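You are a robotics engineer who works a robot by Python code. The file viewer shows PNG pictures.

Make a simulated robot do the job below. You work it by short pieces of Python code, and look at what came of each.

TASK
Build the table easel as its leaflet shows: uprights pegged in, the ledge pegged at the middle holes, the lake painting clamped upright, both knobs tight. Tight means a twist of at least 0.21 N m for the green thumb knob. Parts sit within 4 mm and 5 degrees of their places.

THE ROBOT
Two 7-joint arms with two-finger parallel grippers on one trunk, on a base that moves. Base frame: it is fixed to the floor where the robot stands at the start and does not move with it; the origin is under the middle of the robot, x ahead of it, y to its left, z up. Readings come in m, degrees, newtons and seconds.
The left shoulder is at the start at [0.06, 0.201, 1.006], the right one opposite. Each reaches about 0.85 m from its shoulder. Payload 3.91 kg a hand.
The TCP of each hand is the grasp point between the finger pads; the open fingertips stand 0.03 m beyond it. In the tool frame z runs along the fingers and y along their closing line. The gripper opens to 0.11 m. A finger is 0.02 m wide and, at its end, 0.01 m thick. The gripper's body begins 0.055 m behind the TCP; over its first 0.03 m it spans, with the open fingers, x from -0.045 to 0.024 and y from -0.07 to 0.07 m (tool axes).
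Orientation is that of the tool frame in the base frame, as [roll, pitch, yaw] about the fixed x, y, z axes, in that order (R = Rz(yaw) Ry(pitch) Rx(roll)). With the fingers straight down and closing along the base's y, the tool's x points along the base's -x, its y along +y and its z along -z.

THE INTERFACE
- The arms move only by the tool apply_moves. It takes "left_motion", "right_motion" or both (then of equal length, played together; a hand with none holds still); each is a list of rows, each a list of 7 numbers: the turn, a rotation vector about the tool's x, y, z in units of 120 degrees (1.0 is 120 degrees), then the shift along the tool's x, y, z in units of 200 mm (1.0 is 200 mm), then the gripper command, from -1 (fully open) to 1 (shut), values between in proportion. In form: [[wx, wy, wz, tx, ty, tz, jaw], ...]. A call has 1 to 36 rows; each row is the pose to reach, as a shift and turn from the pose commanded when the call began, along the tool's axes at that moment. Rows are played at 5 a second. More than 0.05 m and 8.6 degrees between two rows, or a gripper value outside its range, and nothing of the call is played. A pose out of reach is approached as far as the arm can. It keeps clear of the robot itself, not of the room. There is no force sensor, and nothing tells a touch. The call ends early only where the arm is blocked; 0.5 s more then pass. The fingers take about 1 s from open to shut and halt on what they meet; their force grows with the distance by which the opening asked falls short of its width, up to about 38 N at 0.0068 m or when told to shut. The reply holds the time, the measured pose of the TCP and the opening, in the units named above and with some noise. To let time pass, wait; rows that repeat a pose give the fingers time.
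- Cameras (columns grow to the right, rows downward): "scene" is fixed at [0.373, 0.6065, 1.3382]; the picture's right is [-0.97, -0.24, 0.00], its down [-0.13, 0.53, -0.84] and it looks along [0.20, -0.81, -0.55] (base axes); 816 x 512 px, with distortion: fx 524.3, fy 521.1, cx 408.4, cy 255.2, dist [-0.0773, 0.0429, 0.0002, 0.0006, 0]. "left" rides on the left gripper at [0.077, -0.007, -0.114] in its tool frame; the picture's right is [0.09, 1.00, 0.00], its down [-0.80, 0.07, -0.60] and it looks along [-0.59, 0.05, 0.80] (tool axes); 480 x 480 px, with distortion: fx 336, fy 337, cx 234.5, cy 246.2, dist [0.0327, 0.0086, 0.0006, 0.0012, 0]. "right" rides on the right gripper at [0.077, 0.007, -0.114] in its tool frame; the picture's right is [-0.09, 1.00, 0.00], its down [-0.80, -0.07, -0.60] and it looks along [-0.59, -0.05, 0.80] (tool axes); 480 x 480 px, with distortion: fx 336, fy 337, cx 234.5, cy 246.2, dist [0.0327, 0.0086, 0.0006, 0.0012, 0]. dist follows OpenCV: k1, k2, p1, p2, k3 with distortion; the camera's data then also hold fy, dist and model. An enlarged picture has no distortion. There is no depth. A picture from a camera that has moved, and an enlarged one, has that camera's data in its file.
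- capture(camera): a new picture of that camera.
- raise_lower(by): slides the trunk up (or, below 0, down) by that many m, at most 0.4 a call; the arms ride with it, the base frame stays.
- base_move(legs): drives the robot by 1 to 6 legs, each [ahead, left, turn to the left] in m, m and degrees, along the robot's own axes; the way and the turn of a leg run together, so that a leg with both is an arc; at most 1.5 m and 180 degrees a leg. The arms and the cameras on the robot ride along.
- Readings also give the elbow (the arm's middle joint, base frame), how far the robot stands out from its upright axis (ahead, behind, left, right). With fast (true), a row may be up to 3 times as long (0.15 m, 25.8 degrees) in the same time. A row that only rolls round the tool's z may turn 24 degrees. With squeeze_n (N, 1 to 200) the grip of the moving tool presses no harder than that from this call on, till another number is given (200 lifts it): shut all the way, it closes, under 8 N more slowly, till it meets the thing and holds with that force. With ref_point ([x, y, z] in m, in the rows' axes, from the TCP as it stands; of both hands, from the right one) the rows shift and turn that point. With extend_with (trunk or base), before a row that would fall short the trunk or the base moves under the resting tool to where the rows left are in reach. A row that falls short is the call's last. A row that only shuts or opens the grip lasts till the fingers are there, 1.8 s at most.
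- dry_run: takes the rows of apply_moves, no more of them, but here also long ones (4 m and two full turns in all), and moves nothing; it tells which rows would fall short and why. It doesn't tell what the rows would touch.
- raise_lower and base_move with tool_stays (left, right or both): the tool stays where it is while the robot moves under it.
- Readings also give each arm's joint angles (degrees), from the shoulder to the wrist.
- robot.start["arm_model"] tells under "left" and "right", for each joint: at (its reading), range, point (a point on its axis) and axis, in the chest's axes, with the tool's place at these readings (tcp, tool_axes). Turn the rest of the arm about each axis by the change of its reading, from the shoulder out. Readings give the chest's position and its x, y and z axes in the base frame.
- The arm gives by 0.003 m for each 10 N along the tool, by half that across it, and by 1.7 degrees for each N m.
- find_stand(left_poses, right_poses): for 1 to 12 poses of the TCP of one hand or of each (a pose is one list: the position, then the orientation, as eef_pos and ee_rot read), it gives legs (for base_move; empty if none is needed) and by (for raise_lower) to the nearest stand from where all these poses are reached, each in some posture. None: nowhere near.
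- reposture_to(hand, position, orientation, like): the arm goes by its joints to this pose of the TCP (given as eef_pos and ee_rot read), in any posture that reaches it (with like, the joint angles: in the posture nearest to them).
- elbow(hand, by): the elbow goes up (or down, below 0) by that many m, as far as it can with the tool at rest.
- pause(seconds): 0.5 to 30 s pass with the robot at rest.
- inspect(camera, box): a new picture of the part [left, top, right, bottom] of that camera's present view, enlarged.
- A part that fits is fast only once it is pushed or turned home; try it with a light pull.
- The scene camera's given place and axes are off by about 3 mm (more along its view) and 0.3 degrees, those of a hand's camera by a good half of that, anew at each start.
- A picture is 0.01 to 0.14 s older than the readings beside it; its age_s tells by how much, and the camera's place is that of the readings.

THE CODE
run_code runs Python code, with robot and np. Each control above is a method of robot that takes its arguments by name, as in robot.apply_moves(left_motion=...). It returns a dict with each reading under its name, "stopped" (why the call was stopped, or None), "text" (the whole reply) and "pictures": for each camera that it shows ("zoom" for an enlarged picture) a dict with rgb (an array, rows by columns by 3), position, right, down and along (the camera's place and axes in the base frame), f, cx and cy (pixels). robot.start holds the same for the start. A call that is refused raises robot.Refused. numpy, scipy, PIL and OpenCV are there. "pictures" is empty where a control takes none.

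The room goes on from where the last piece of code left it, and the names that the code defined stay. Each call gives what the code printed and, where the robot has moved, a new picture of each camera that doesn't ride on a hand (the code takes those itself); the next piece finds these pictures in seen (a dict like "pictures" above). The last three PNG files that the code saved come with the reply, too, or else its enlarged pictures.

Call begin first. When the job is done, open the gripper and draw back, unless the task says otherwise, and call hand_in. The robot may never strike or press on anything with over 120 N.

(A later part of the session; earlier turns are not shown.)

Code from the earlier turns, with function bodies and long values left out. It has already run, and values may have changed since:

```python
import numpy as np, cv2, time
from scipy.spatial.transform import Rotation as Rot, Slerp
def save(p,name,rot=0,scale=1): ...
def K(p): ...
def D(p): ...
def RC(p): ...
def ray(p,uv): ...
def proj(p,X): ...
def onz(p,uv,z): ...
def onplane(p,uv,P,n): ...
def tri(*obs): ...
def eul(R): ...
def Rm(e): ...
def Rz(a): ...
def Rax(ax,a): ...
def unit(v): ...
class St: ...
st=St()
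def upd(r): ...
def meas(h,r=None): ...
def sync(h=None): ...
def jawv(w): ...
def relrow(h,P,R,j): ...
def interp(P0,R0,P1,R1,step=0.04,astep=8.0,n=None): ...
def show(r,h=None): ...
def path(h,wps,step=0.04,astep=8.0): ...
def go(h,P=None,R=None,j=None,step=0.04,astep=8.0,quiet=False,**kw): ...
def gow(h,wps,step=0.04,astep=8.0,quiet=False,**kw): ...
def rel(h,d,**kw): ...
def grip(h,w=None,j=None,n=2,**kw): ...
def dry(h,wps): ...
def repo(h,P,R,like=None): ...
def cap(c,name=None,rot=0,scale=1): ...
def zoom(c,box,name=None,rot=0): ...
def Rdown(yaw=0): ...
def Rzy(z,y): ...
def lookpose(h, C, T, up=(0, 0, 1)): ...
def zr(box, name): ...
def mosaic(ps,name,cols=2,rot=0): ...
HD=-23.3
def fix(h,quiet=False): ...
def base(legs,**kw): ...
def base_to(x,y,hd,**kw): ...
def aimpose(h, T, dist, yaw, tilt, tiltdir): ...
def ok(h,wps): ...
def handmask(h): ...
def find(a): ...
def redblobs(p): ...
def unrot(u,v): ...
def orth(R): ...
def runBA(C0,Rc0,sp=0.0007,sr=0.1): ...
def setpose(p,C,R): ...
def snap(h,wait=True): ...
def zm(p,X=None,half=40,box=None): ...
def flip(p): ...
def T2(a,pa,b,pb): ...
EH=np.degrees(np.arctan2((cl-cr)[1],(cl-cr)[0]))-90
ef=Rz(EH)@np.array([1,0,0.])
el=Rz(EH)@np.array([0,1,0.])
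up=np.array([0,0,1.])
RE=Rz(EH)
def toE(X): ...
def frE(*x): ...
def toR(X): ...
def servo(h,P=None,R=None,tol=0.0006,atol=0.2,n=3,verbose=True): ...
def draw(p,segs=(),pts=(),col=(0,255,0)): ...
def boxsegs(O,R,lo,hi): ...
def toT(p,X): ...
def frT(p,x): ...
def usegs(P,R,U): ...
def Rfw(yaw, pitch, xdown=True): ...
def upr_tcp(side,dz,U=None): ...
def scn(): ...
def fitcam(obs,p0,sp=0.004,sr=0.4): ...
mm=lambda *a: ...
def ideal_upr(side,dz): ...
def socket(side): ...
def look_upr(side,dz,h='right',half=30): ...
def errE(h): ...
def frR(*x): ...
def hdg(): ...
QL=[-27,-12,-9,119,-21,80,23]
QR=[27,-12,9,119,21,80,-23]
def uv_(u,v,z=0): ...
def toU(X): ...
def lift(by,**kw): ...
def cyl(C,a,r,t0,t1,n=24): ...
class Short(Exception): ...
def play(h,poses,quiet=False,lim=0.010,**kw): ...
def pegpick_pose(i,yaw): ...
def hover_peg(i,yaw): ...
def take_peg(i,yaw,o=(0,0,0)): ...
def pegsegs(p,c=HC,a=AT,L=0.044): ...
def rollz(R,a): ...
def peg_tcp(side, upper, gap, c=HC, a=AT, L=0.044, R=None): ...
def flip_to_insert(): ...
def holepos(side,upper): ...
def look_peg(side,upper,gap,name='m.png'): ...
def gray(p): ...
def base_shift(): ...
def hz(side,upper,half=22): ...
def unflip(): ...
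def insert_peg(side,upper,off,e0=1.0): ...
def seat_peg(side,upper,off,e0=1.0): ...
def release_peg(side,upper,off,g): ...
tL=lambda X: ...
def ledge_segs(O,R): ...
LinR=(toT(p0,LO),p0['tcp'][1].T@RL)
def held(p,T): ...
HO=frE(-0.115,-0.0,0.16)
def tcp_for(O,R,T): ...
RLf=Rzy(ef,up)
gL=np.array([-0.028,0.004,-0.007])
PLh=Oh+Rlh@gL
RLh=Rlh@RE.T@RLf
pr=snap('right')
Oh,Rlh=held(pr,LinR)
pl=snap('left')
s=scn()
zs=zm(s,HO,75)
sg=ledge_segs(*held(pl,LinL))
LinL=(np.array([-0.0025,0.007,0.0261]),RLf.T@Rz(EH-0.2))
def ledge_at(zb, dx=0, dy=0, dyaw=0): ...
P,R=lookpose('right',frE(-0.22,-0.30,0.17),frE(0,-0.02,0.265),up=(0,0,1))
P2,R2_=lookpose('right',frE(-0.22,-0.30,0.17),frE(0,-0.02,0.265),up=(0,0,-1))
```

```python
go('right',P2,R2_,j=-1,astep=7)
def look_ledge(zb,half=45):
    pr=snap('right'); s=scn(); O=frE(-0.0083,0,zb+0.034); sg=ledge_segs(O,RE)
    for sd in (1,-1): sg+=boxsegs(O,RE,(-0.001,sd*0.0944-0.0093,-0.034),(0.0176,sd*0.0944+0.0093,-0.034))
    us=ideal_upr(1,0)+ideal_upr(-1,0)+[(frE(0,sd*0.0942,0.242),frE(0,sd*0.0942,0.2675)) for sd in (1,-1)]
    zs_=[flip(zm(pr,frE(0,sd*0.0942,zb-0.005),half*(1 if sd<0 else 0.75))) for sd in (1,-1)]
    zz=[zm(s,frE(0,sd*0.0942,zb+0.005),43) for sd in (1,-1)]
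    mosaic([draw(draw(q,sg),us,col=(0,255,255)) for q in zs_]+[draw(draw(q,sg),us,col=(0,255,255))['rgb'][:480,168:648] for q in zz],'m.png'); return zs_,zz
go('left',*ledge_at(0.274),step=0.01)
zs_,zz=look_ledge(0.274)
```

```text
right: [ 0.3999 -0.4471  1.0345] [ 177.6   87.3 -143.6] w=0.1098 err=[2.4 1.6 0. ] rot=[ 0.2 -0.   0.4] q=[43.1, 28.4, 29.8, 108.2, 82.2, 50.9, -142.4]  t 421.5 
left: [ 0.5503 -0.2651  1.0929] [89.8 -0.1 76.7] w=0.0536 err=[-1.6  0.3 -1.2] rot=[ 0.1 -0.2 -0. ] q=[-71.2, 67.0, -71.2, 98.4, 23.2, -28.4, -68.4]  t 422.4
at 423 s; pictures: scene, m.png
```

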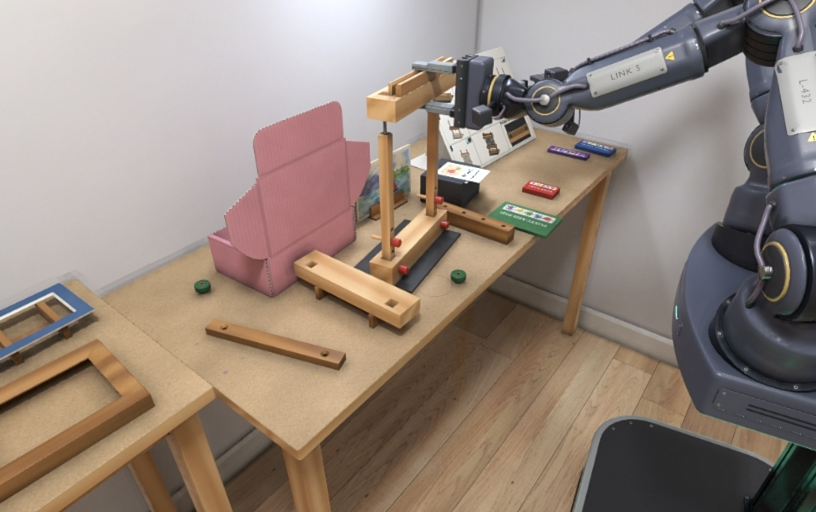

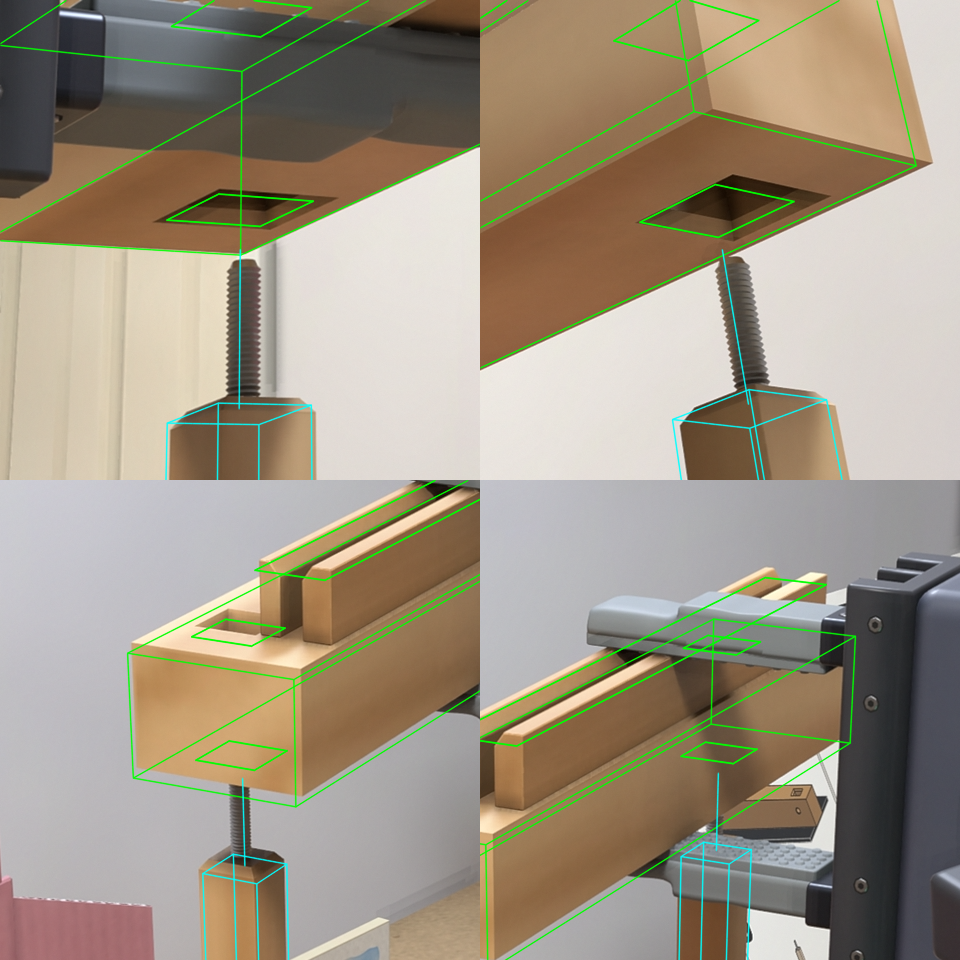

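```python
dx,dy=0.0012,0.0024
go('left',*ledge_at(0.262,dx,dy),step=0.005,quiet=True); print(errE('left'))
go('left',*ledge_at(0.247,dx,dy),step=0.005,quiet=True); print(errE('left'))
zs_,zz=look_ledge(0.247)
```

```text
(array([-0.3, -0.2,  0.5]), array([ 0.1, -0.2, -0. ]))
(array([-0.9, -1. , -2.1]), array([ 0.1, -0.3, -0. ]))
at 425 s; pictures: scene, m.png
```

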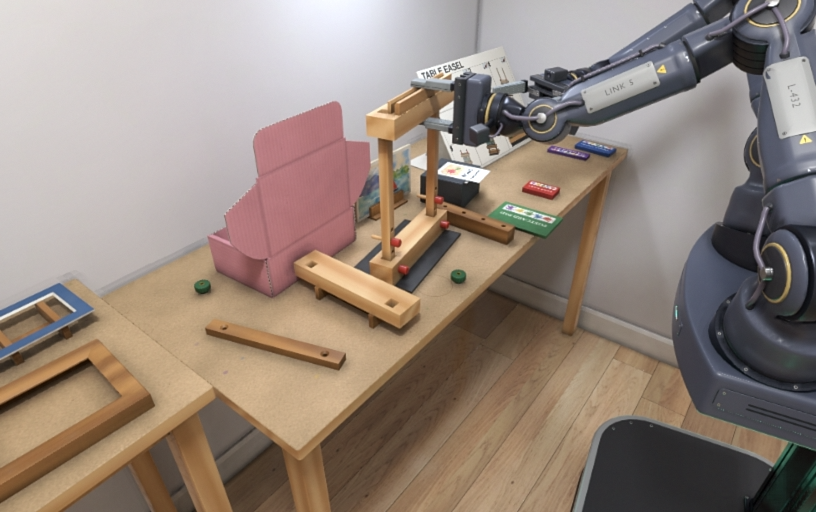

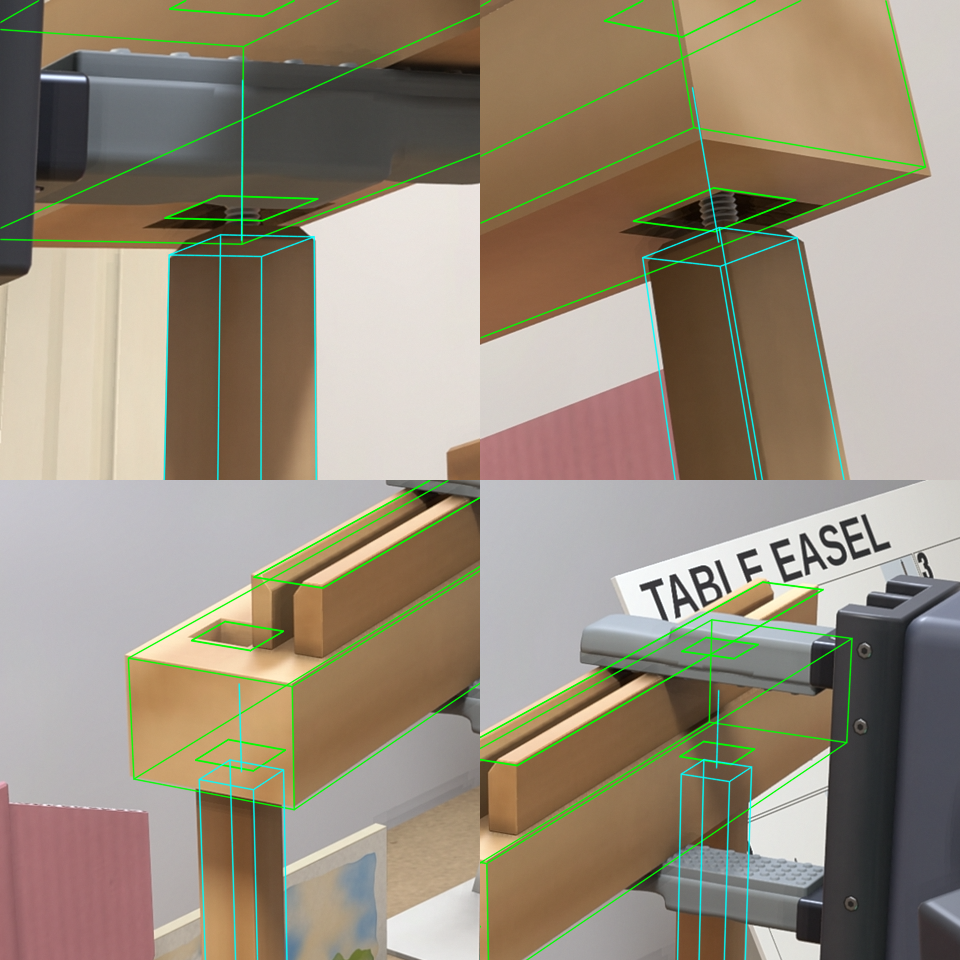

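```python
rel('right',-el*0.10-ef*0.03,quiet=True)
for zb in (0.238,0.228,0.21,0.19,0.165,0.14,0.115,0.09,0.07,0.058):
    go('left',*ledge_at(zb,dx,dy),step=0.005,quiet=True); e=errE('left'); print(zb,e,base_shift()[0],st.last['left_joint angles'])
    if e[0][2]>2.2 or np.abs(e[1]).max()>1.2: print('HALT'); break
s=scn(); O=frE(-0.0083,0,zb+0.034); save(draw(zm(s,frE(0,0.02,0.07),60),ledge_segs(O,RE)),'m.png')
```

```text
0.238 (array([-0.6, -1. , -1.2]), array([ 0.1, -0.2, -0.1])) (array([ 0., -0.]), 1.0) [-68.9, 70.8, -68.9, 99.7, 24.7, -32.9, -66.6]
0.228 (array([-1.6,  0.2,  0.9]), array([ 0.1, -0.3, -0.1])) (array([ 0., -0.]), 1.0) [-68.5, 71.9, -68.4, 99.9, 25.4, -33.9, -66.2]
0.21 (array([-1.6, -1. , -1.1]), array([ 0.1, -0.3, -0.1])) (array([ 0., -0.]), 1.0) [-67.6, 74.1, -67.3, 100.3, 26.6, -36.0, -65.5]
0.19 (array([-0.3,  0.7, -0.8]), array([ 0.1, -0.3, -0. ])) (array([ 0., -0.]), 1.0) [-66.5, 76.6, -66.1, 100.4, 28.0, -38.1, -64.7]
0.165 (array([ 1. , -1. ,  0.3]), array([ 0.1, -0.2, -0.1])) (array([ 0., -0.]), 1.0) [-64.9, 79.4, -64.2, 100.0, 30.0, -40.6, -64.6]
0.14 (array([ 1. , -1.3,  0.3]), array([-0.4, -0.3,  0.1])) (array([ 0., -0.]), 1.0) [-63.9, 82.6, -62.8, 99.4, 32.7, -42.5, -64.0]
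0.115 (array([-1.4,  0.1, -1. ]), array([-0.2, -0.3,  0.1])) (array([ 0., -0.]), 1.0) [-62.6, 85.9, -61.4, 98.9, 34.7, -44.6, -63.5]
0.09 (array([-1.5, -2.2, -0. ]), array([-0.6, -0.3, -0.2])) (array([ 0., -0.]), 1.0) [-61.2, 89.1, -60.0, 97.8, 36.8, -46.7, -63.0]
0.07 (array([-0.3,  0.4,  0.3]), array([-0.4, -0.2, -0.3])) (array([ 0., -0.]), 1.0) [-60.0, 91.6, -59.0, 96.6, 37.9, -48.2, -62.6]
0.058 (array([0.3, 0.5, 0.1]), array([-0.5, -0.2, -0.3])) (array([ 0., -0.]), 1.0) [-59.4, 93.1, -58.5, 95.9, 39.0, -48.9, -62.7]
at 439 s; pictures: scene, m.png
```

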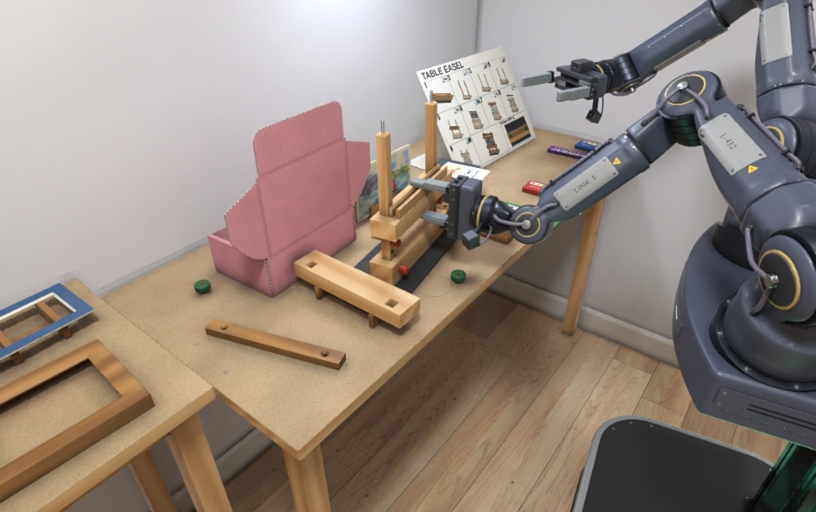

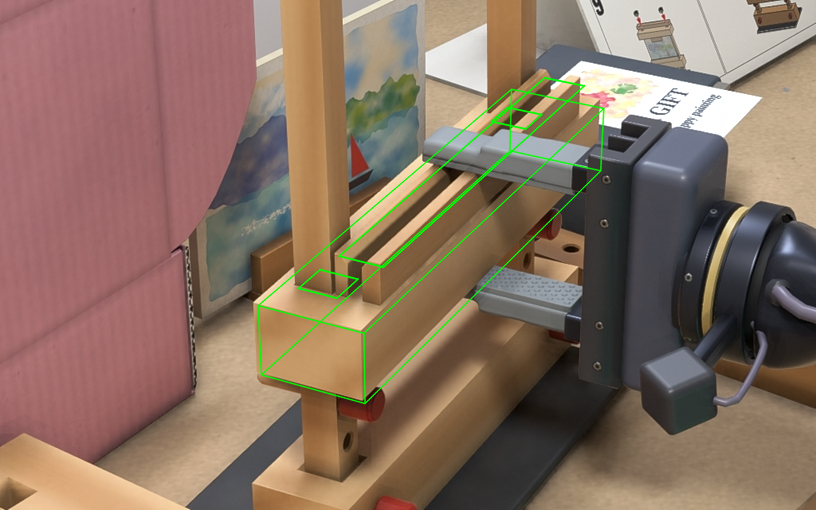

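```python
dx,dy=0.0002,0.0016
for zb in (0.051,0.048,0.046,0.0445,0.043):
    go('left',*ledge_at(zb,dx,dy),step=0.002,quiet=True); e=errE('left'); print(zb,e,base_shift()[0])
    if e[0][2]>2.2 or np.abs(e[1]).max()>1.2: print('HALT'); break
s=scn(); O=frE(-0.0083,0,0.046+0.034); save(draw(zm(s,frE(0,0.07,0.05),43),ledge_segs(O,RE)),'m.png')
```

```text
0.051 (array([-0.4,  1.2,  0.7]), array([-0.2, -0.2, -0. ])) (array([ 0., -0.]), 1.0)
0.048 (array([-0.4, -0.7,  0.9]), array([-0.3, -0.2, -0.1])) (array([ 0., -0.]), 1.0)
0.046 (array([-0.5,  0.2, -0.1]), array([-0.2, -0.2, -0. ])) (array([ 0., -0.]), 1.0)
0.0445 (array([-0.3, -0.6,  0.4]), array([-0.3, -0.2, -0.1])) (array([ 0., -0.]), 1.0)
0.043 (array([-0.5, -0.8,  1.4]), array([-0.1, -0.4, -0.1])) (array([ 0., -0.]), 1.0)
at 442 s; pictures: scene, m.png
```

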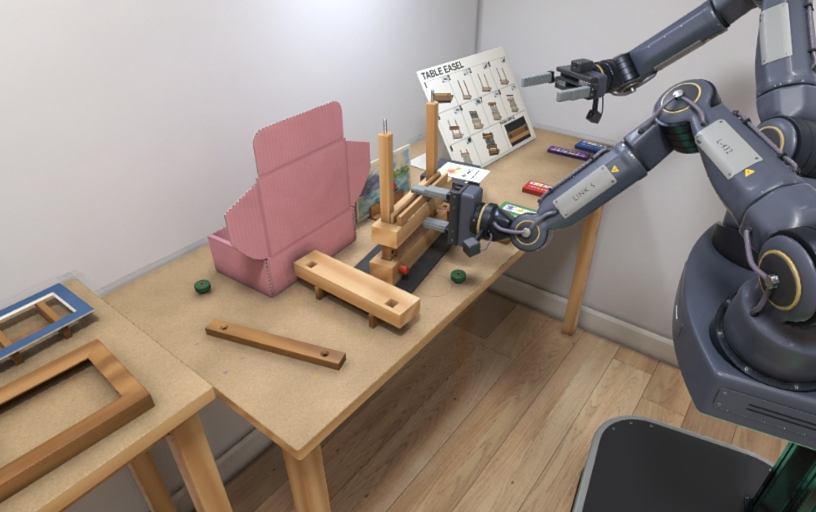

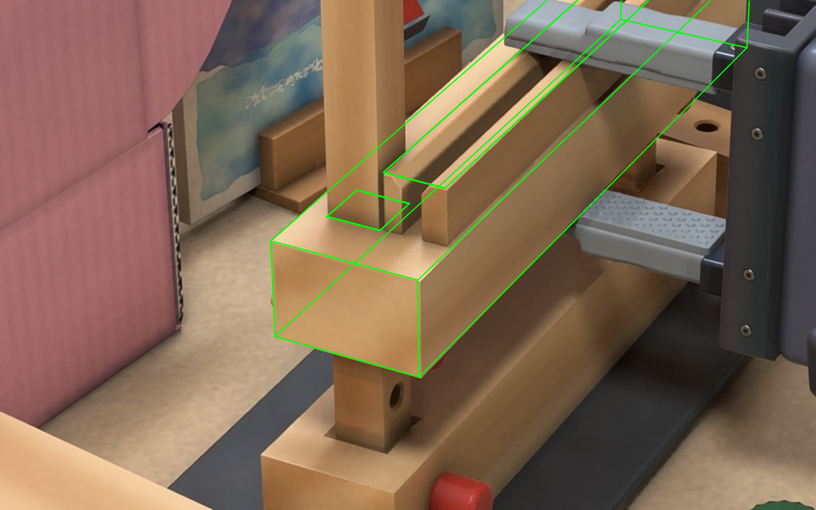

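```python
go('left',*ledge_at(0.0445,dx,dy),step=0.002,quiet=True)
grip('left',w=0.072,n=3)
rel('left',-ef*0.07,step=0.015)
pl=snap('left')
O=frE(-0.0083,0,0.046+0.034); sg=ledge_segs(O,RE)
pp=[]
for sd in (1,-1): pp+=cyl(holepos(sd,1),ef,0.008,-0.016,0)+cyl(holepos(sd,0),ef,0.008,-0.016,0)
rel('left',-ef*0.05+el*0.03,step=0.025)
pl=snap('left')
a=zm(pl,holepos(1,1),55); b=zm(pl,holepos(-1,1),45)
mosaic([draw(draw(q,sg),pp,col=(0,255,255)) for q in (a,b,pl)],'m.png',cols=3,rot=1)
```

```text
left: [ 0.5531 -0.2657  0.8665] [89.9 -0.1 77. ] w=0.0718 err=[ 0.6 -1.8  1.9] rot=[ 0.1 -0.1  0.3] q=[-59.0, 95.1, -57.9, 94.5, 41.6, -48.9, -64.2]  t 444.0 
left: [ 0.4839 -0.2497  0.8647] [89.9 -0.1 77. ] w=0.0718 err=[-0.5 -2.1  0.1] rot=[ 0.1 -0.1  0.3] q=[-67.6, 94.4, -53.8, 107.8, 44.7, -54.9, -61.4]  t 445.4 
left: [ 0.4417 -0.2078  0.8638] [89.9 -0.1 77. ] w=0.0718 err=[-1.1 -1.1 -0.8] rot=[ 0.1 -0.1  0.3] q=[-70.5, 94.3, -51.3, 119.2, 43.9, -62.4, -55.2]  t 447.5
at 448 s; pictures: scene, m.png
```

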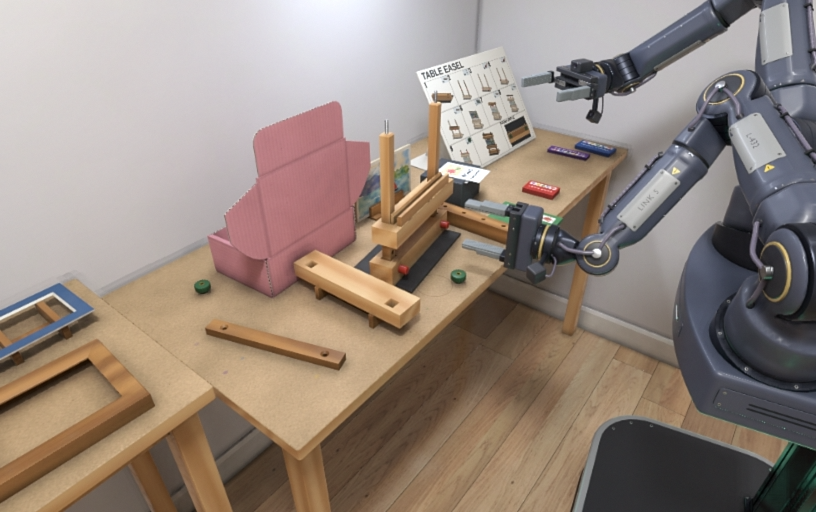

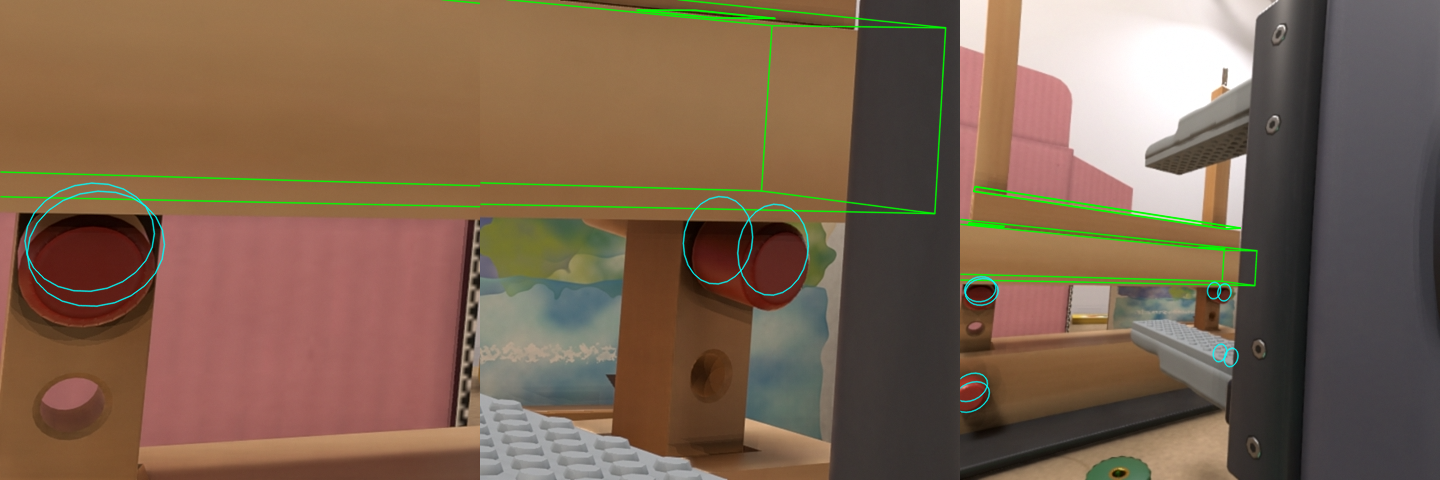

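```python
sync()
go('left',frE(-0.20,0.14,0.20),RLf)
gow('left',[(frE(-0.24,0.24,0.22),Rfw(EH,45)),(frR(0.32,0.26,1.04),Rdown(EH))],astep=7)
repo('left',frR(0.28,0.26,1.04),Rdown(EH),like=QL)
go('right',frR(0.36,-0.33,1.03),Rdown(EH+20),astep=7)
repo('right',frR(0.30,-0.30,1.04),Rdown(EH),like=QR)
```

```text
left: [ 0.4261 -0.0909  0.9918] [89.7  0.2 76.4] w=0.0718 err=[ 3.1  2.1 -1.3] rot=[-0.3 -0.2 -0.1] q=[-68.0, 73.7, -73.7, 141.0, 9.8, -73.0, -43.8]  t 449.6 
left: [0.2924 0.039  1.0397] [-179.7    0.2  166.3] w=0.0718 err=[ 3.9  0.7 -0.3] rot=[-0.3 -0.1 -0.2] q=[-101.4, 23.9, -115.4, 113.6, 2.7, 71.5, -16.2]  t 454.5 
left: [0.2493 0.0481 1.0398] [179.9   0.  166.5] w=0.0718 err=[-0.3  0.6 -0.2] rot=[ 0.1 -0.  -0. ] q=[-25.7, -14.6, -14.3, 119.4, -23.5, 80.0, 16.9]  t 458.6 
right: [ 0.1938 -0.5446  1.0289] [ 179.8   -0.2 -174. ] w=0.1098 err=[ 3.1  0.3 -1.1] rot=[ 0.2  0.2 -0.5] q=[36.7, 0.0, 28.5, 104.4, -20.7, 73.9, -22.0]  t 462.5 
right: [ 0.1395 -0.5012  1.0396] [179.8  -0.1 166.4] w=0.1098 err=[ 0.2  0.7 -0.4] rot=[ 0.2  0.1 -0.1] q=[46.6, -14.7, 35.0, 114.6, -11.5, 73.6, -8.9]  t 463.8
at 464 s; pictures: scene
```

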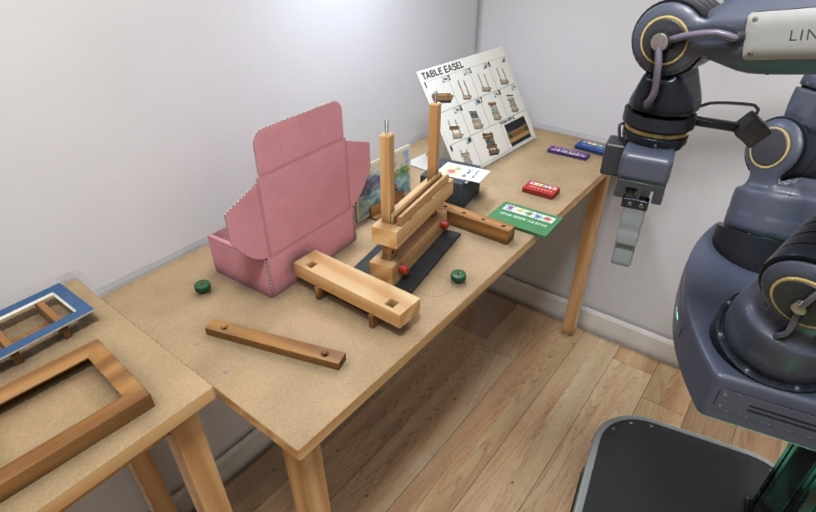

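```python
b=uv_(0.12,-0.13); base_to(b[0],b[1],HD)
b=uv_(0.195,-0.13); base_to(b[0],b[1],HD)
PC=np.array([0.69,-0.47,0.86])
P,R=lookpose('right',(0.44,-0.56,1.10),PC,up=(0,0,-1)); print(P,toE(P),ok('right',[(P,R)]))
go('right',P,R)
p=snap('right'); Qf=flip(p); Qa=flip(zm(p,[0.73,-0.385,0.87],45)); Qb=flip(zm(p,[0.652,-0.554,0.87],45))
mosaic([Qa,Qb,Qf],'m.png',cols=3)
```

```text
[0.0608, -0.166, -23.4] [0.342, 0.287, 0.419, 0.373] None
left: [ 0.4175 -0.0369  1.0394] [179.9   0.  156.3] w=0.0718 err=[0. 0. 0.] rot=[0. 0. 0.] q=[-25.6, -14.5, -14.3, 119.4, -23.5, 79.9, 16.9] right: [ 0.2134 -0.5594  1.0395] [179.8   0.  156.5] w=0.1098 err=[0. 0. 0.] rot=[0. 0. 0.] q=[46.6, -14.7, 34.9, 114.5, -11.5, 73.6, -9.1]  t 465.7 
[0.1237, -0.1945, -23.3] [0.343, 0.287, 0.419, 0.373] None
left: [ 0.484  -0.0678  1.0405] [180.    0.  156.4] w=0.0718 err=[0. 0. 0.] rot=[0. 0. 0.] q=[-25.6, -14.6, -14.3, 119.4, -23.5, 79.9, 16.8] right: [ 0.2799 -0.5891  1.0395] [179.8   0.  156.5] w=0.1098 err=[0. 0. 0.] rot=[0. 0. 0.] q=[46.6, -14.6, 35.0, 114.5, -11.6, 73.7, -9.0]  t 467.1 
[ 0.5589 -0.5246  1.0401] [ 0.0328 -0.248   0.247 ] (True, 'every row is in reach')
right: [ 0.5586 -0.5251  1.0388] [-180.    29.8 -160.2] w=0.1098 err=[-0.3 -0.5 -1.3] rot=[-0.1  0.3  0. ] q=[26.0, 25.6, 49.4, 93.5, -31.4, 51.2, -13.9]  t 469.7
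at 470 s; pictures: scene, m.png
```

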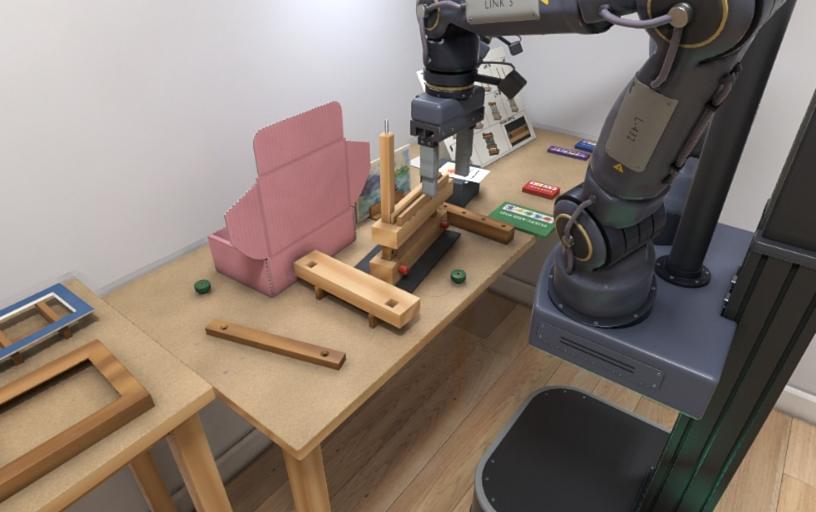

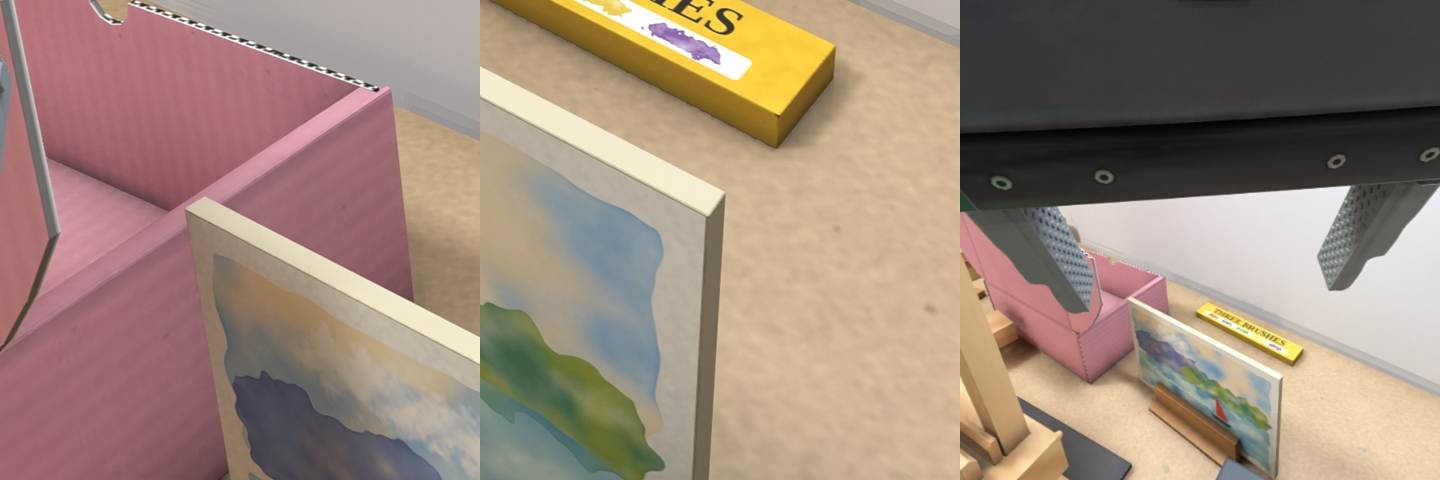

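```python
P,R=lookpose('right',(0.625,-0.60,1.12),PC+[0,0,0.0],up=-Rz(66)@np.array([1.,0,0])); print(P,eul(R),ok('right',[(P,R)]))
go('right',P,R)
p=snap('right'); Sf=flip(p); Sa=flip(zm(p,[0.73,-0.385,0.88],55)); Sb=flip(zm(p,[0.652,-0.554,0.87],55))
s=scn(); zf=zm(s,[0.70,-0.40,0.92],50)
mosaic([Sa,Sb,Sf],'m.png',cols=3); save(zf,'z.png')
```

```text
[ 0.6735 -0.5142  1.0237] [-178.5379   11.4256 -113.7103] (True, 'every row is in reach')
right: [ 0.674  -0.5156  1.0237] [-178.9   11.3 -114. ] w=0.1098 err=[ 0.5 -1.4 -0. ] rot=[ 0.   0.4 -0.2] q=[-1.3, 58.6, 44.5, 39.9, -45.0, 93.5, -61.7]  t 472.3
at 473 s; pictures: scene, m.png, z.png
```

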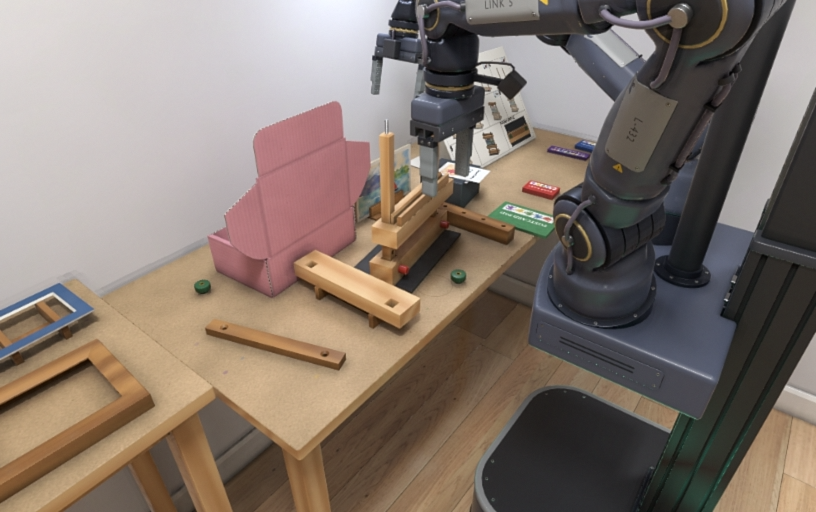

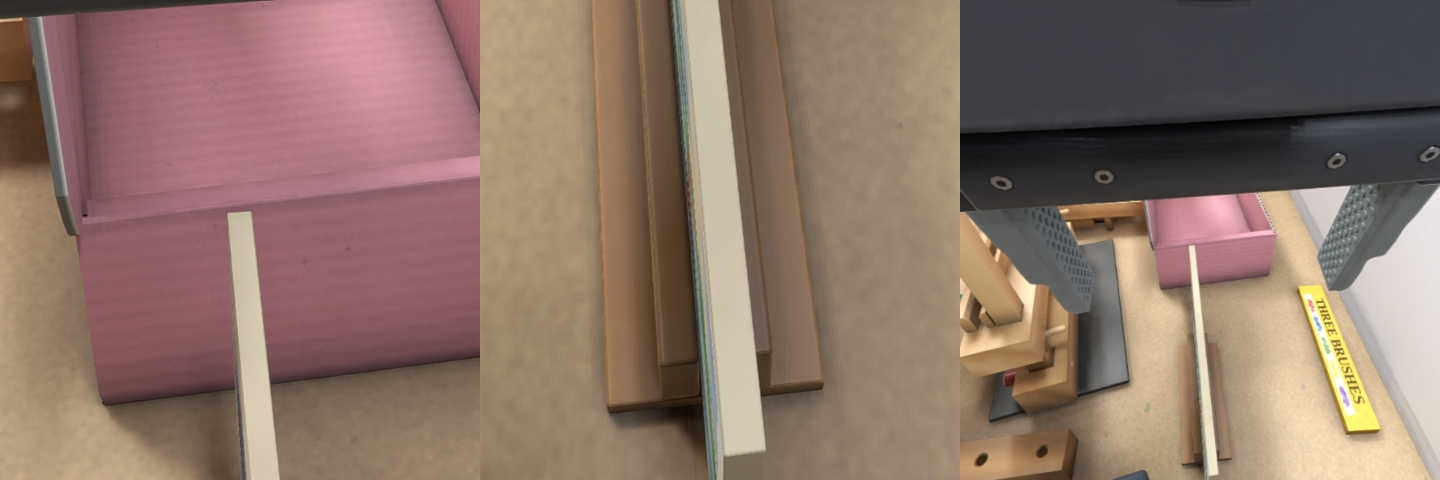

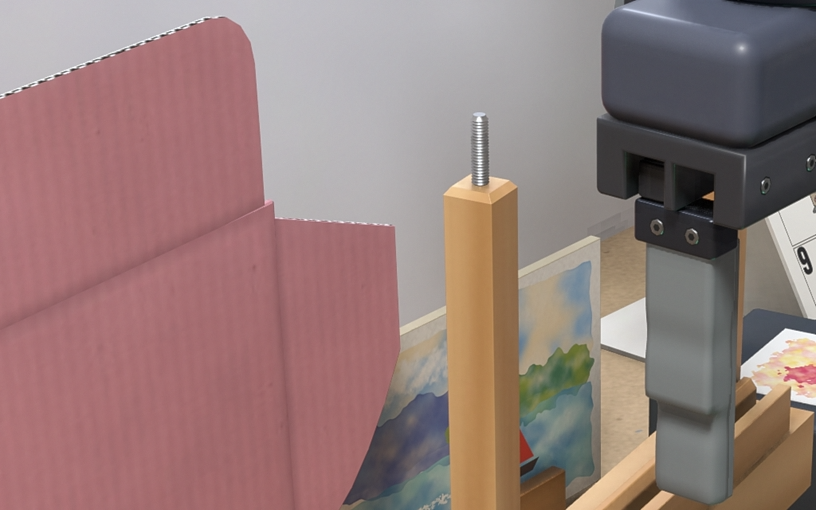

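```python
k=[T2(Qa,(186,210),Sa,(228,213)),T2(Qa,(206,198),Sa,(251,212)),T2(Qb,(227,217),Sb,(243,456)),T2(Qb,(245,193),Sb,(285,451))]
for c in k: print(c)
py=unit((k[0][0]+k[1][0]-k[2][0]-k[3][0])*[1,1,0]); pyaw=np.degrees(np.arctan2(py[1],py[0]))-90; RPt=Rz(pyaw); PO=np.mean([c[0] for c in k],0); print(PO,pyaw)
tP=lambda X: np.round((X-PO)@RPt*1000,1)
print([tP(c[0]) for c in k])
print('flap',tP(T2(Qa,(56,236),zf,(400,345))[0]),tP(T2(Qa,(56,236),Sa,(62,197))[0]))
bt=T2(Qb,(0,0),Sb,(0,0))
print('bottom right front',T2(Qf,(314,478),zf,(601,487)),tP(T2(Qf,(314,478),zf,(601,487))[0]))
print('bottom left',tP(onplane(Qf,(180,381),PO-RPt[:,0]*0.003,RPt[:,0])))
print('stand',[tP(T2(Qf,a,Sf,b)[0]) for a,b in [((278,447),(232,447)),((188,408),(217,338))]])
def psegs(O,R,h=0.131): return boxsegs(O,R,(-0.003,-0.095,-h),(0.003,0.095,0))
mosaic([draw(q,psegs(PO,RPt)) for q in (Qf,Sf,zf)],'m.png',cols=3)
```

```text
(array([ 0.7346, -0.3697,  0.8724]), np.float64(0.0003745460429687605))
(array([ 0.7396, -0.3721,  0.8724]), np.float64(0.00031112961683426004))
(array([ 0.6536, -0.5522,  0.8726]), np.float64(1.7961631162288036e-05))
(array([ 0.659 , -0.5546,  0.8726]), np.float64(2.7527196364381904e-05))
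[ 0.6967 -0.4622  0.8725] -23.899632758060108
[array([-2.8, 99.9, -0.2]), array([ 2.8, 99.7, -0.1]), array([ -3. , -99.8,   0.1]), array([  3. , -99.8,   0.1])]
flap [-40.9  86.9  21.4] [-40.3  89.2  19.1]
bottom right front (array([ 0.6539, -0.5517,  0.7438]), np.float64(0.0011992957350566104)) [  -2.8  -99.2 -128.7]
bottom left [  -3.    98.6 -130.2]
stand [array([ -11.6,  -59.1, -104.4]), array([ -22.6,   66.6, -132.1])]
at 473 s; pictures: none, as the robot has not moved
```

```python
def psegs(O,R,h=0.1295): return boxsegs(O,R,(-0.00295,-0.0998,-h),(0.00295,0.0998,0))
RGp=Rdown(pyaw+90); Gp=PO+[0,0,0.006]
sync('right')
go('right',Gp+[0,0,0.09],RGp,j=jawv(0.026))
go('right',Gp+[0,0,0.035],RGp,step=0.02)
p=snap('right'); e=p['tcp'][0]-st.cmd['right'][0]; print(e,st.last['right_elbow'])
save(draw(flip(zm(p,frT(p,[0.02,0,0.04]),110)),psegs(PO,RPt)),'l.png',scale=1.4)
```

```text
right: [ 0.6947 -0.4614  0.9701] [-179.6   -0.2 -113.8] w=0.0256 err=[-2.   0.8  1.6] rot=[-0.3 -0.3  0.1] q=[-10.7, 66.8, 39.6, 36.7, -53.1, 94.6, -56.1]  t 474.1 
right: [ 0.6948 -0.4632  0.9123] [-179.6   -0.2 -113.8] w=0.0256 err=[-1.9 -1.  -1.2] rot=[-0.3 -0.3  0.1] q=[-7.7, 69.0, 38.1, 42.9, -53.3, 87.4, -53.8]  t 475.2 
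[-0.0015 -0.0012  0.    ] [0.3878, -0.5285, 1.1343]
at 476 s; pictures: scene, l.png
```

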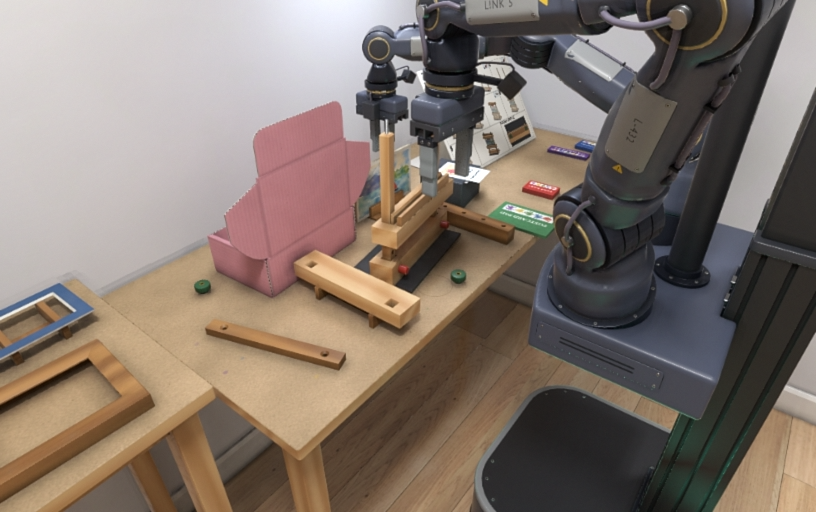

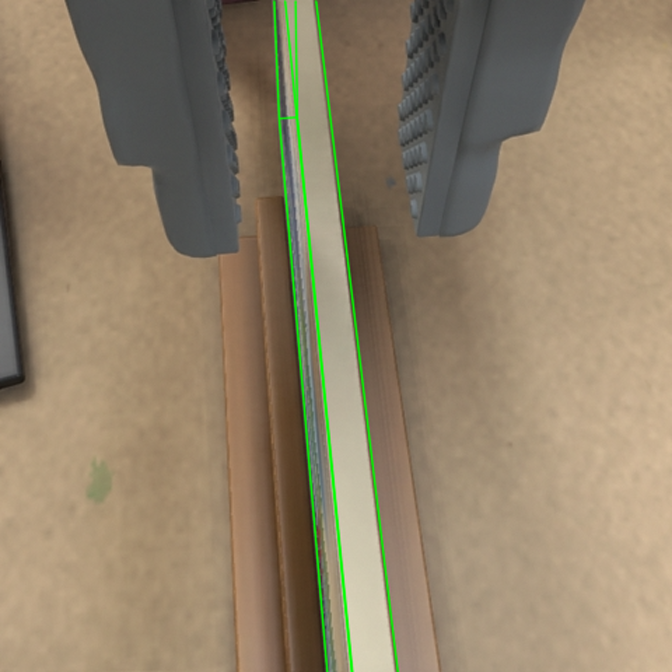

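```python
o=np.array([0.0011,0.001,0])
RGp2=Rot.from_rotvec(np.radians([0.25,0.25,0])).as_matrix()@RGp
go('right',Gp+o,RGp2,step=0.012)
grip('right',j=1,n=3,squeeze_n=30)
p0=snap('right'); PinR=(toT(p0,PO),p0['tcp'][1].T@RPt); print(PinR)
go('right',Gp+o+[0,0,0.035],RGp2,step=0.005); go('right',Gp+o+[0,0,0.06],RGp2,step=0.012)
p1=snap('right')
mosaic([draw(flip(p),psegs(*held(p,PinR))) for p in (p0,p1)],'m.png')
```

```text
right: [ 0.6978 -0.4631  0.8795] [ 179.8    0.3 -113.8] w=0.0256 err=[-0.  -1.9  1. ] rot=[ 0.1 -0.2  0.1] q=[-6.4, 71.4, 37.1, 44.2, -53.4, 83.9, -53.5]  t 476.6 
right: [ 0.6974 -0.463   0.88  ] [ 179.6    0.2 -113.8] w=0.0052 err=[-0.4 -1.8  1.5] rot=[0.1 0.  0.1] q=[-6.5, 71.5, 37.1, 44.0, -53.3, 84.2, -53.6]  t 478.2 
(array([-0.0006,  0.0009,  0.0074]), array([[ 0.0016, -1.    , -0.004 ],
       [-1.    , -0.0016,  0.0066],
       [-0.0066,  0.004 , -1.    ]]))
right: [ 0.6973 -0.4621  0.914 ] [ 179.7    0.2 -113.8] w=0.0052 err=[-0.5 -0.9  0.5] rot=[ 0.1 -0.1  0.1] q=[-8.2, 69.5, 37.3, 41.3, -52.1, 88.0, -54.8]  t 480.5 
right: [ 0.6971 -0.4607  0.939 ] [ 179.7    0.2 -113.7] w=0.0052 err=[-0.7  0.5  0.5] rot=[ 0.1 -0.1  0.2] q=[-9.9, 68.6, 37.2, 38.1, -51.4, 91.3, -56.0]  t 481.5
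at 482 s; pictures: scene, m.png
```

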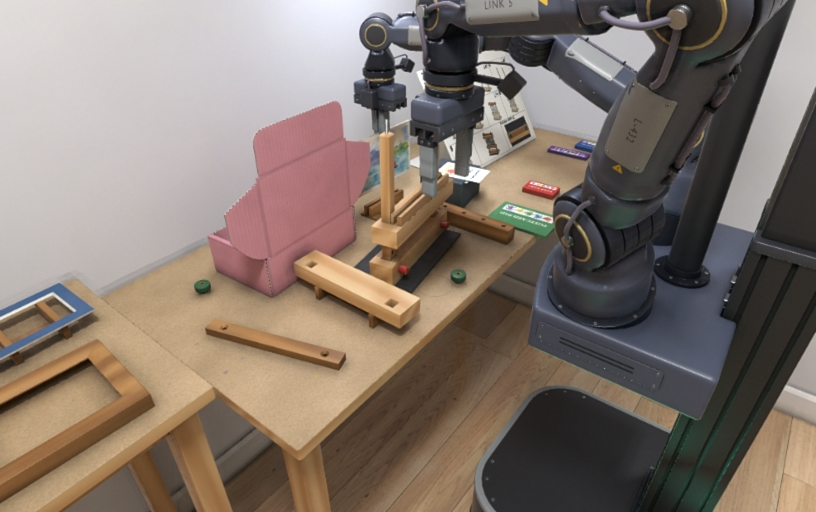

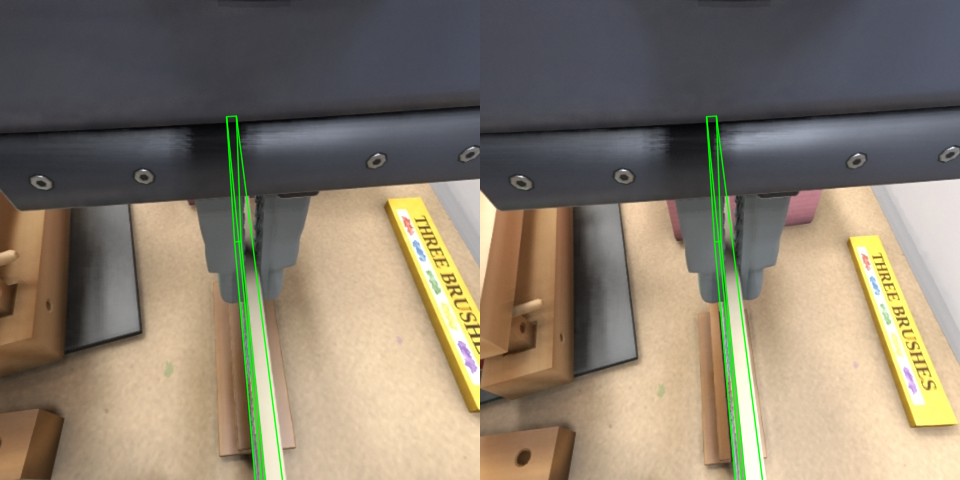

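```python
PinR=(np.array([-0.0006,0,0.0074]),Rdown(90).T@Rax([1,0,0],0))
def paint_at(x,y,zb,dyaw=0): return tcp_for(frE(x,y,zb+0.1295),Rz(EH+dyaw),PinR)
gow('right',[paint_at(0.135,-0.255,0.06,-8),paint_at(0.04,-0.26,0.11,-4),paint_at(-0.14,-0.26,0.125)],step=0.025)
base_to(0.0,-0.17,EH)
print(toE(st.cmd['right'][0]),toE(st.cmd['left'][0]))
```

```text
right: [ 0.3858 -0.4985  1.0538] [-180.    -0.1 -103.2] w=0.0052 err=[-2.1 -2.  -1.2] rot=[-0.1  0.   0.3] q=[31.9, 7.4, 56.9, 106.0, -24.7, 79.9, -68.4]  t 486.0 
[0.001, -0.1716, -13.4] [0.419, 0.287, 0.42, 0.413] None
left: [0.3325 0.016  1.0389] [-179.8    0.1  166.2] w=0.0718 err=[0. 0. 0.] rot=[0. 0. 0.] q=[-25.6, -14.6, -14.3, 119.5, -23.5, 79.8, 16.8] right: [ 0.3135 -0.4252  1.0526] [-180.    -0.1  -93.2] w=0.0052 err=[0. 0. 0.] rot=[0. 0. 0.] q=[31.8, 7.6, 56.9, 105.9, -24.9, 80.0, -68.2]  t 487.8 
[-0.229  -0.2086  0.2595] [-0.3134  0.2249  0.2458]
at 488 s; pictures: scene
```

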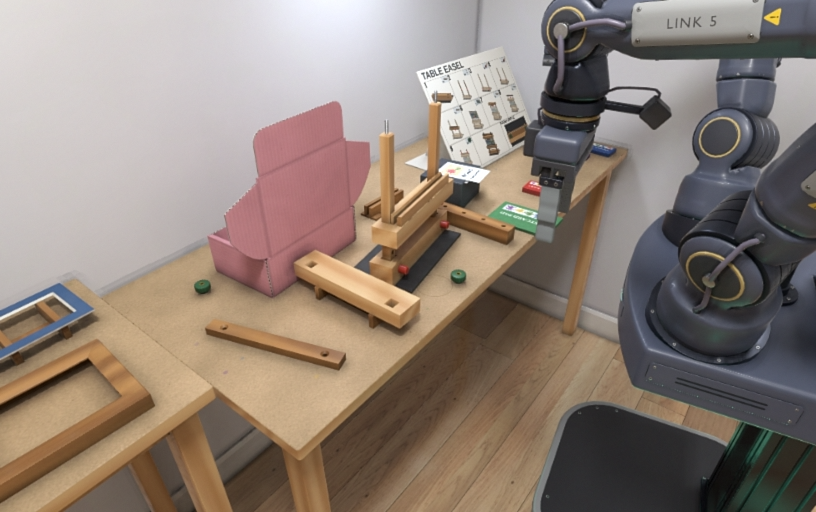

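```python
gow('right',[paint_at(-0.08,-0.05,0.125),paint_at(-0.05,0,0.12)],step=0.03)
go('right',*paint_at(-0.022,0,0.112),step=0.01)
P,R=lookpose('left',frE(-0.05,0.36,0.15),frE(-0.02,0.05,0.11),up=(0,0,-1)); print(toE(P),eul(R),ok('left',[(frE(-0.15,0.28,0.24),Rfw(EH-60,55)),(P,R)]))
```

```text
right: [ 0.5369 -0.2666  1.0502] [ 179.9    0.  -103.7] w=0.0052 err=[ 0.8 -1.9  0.2] rot=[ 0.   0.1 -0.2] q=[-15.3, 55.8, 43.6, 50.5, -48.5, 98.7, -42.6]  t 491.1 
right: [ 0.5636 -0.2716  1.0443] [ 179.9   -0.1 -103.7] w=0.0052 err=[ 0.3 -0.4  2.3] rot=[-0.1  0.1 -0.2] q=[-17.3, 60.2, 41.8, 41.6, -50.1, 100.4, -47.2]  t 492.2 
[-0.0299  0.2254  0.1715] [180.      64.9368  82.0395] (True, 'every row is in reach')
at 492 s; pictures: scene
```

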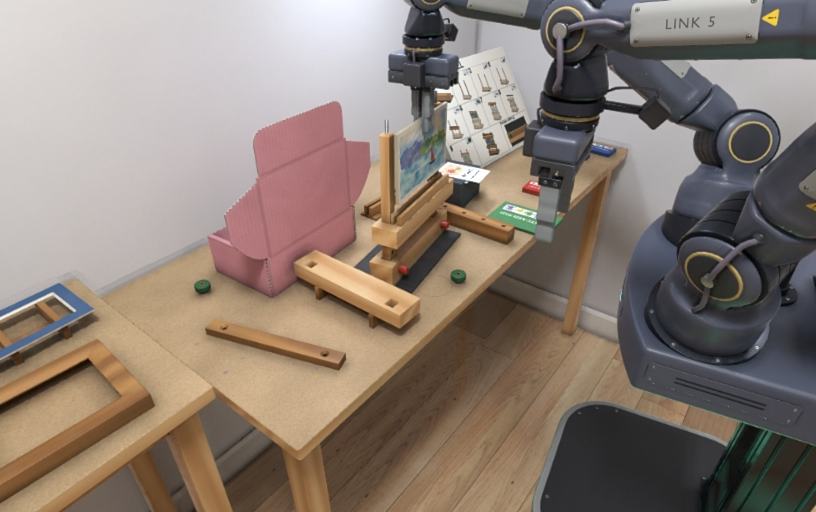

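```python
go('right',*paint_at(-0.022,0,0.104),step=0.005)
s=scn(); zs=zm(s,frE(-0.02,0.09,0.10),35); zs2=zm(s,frE(-0.02,-0.09,0.10),35)
gow('left',[(frE(-0.15,0.28,0.24),Rfw(EH-60,55),-1),(P,R)],astep=7)
pl=snap('left'); zl_=flip(zm(pl,frE(-0.02,0.10,0.10),40))
pr=snap('right'); zr_=flip(zm(pr,frE(-0.02,-0.10,0.10),50))
mosaic([zs['rgb'][:480,168:648],zs2['rgb'][:480,168:648],zl_,zr_],'m.png')
```

```text
right: [ 0.5629 -0.2699  1.0345] [ 179.9   -0.1 -103.7] w=0.0052 err=[-0.4  1.3  0.5] rot=[-0.1  0.1 -0.2] q=[-16.8, 60.4, 41.7, 43.0, -50.0, 99.0, -46.6]  t 492.8 
left: [ 0.61   -0.0499  0.9681] [179.9  64.7  81.9] w=0.1098 err=[ 1.7 -0.3  3.5] rot=[ 0.2 -0.1 -0. ] q=[8.6, 46.3, -27.6, 67.6, 59.2, 94.7, -126.5]  t 497.2
at 498 s; pictures: scene, m.png
```

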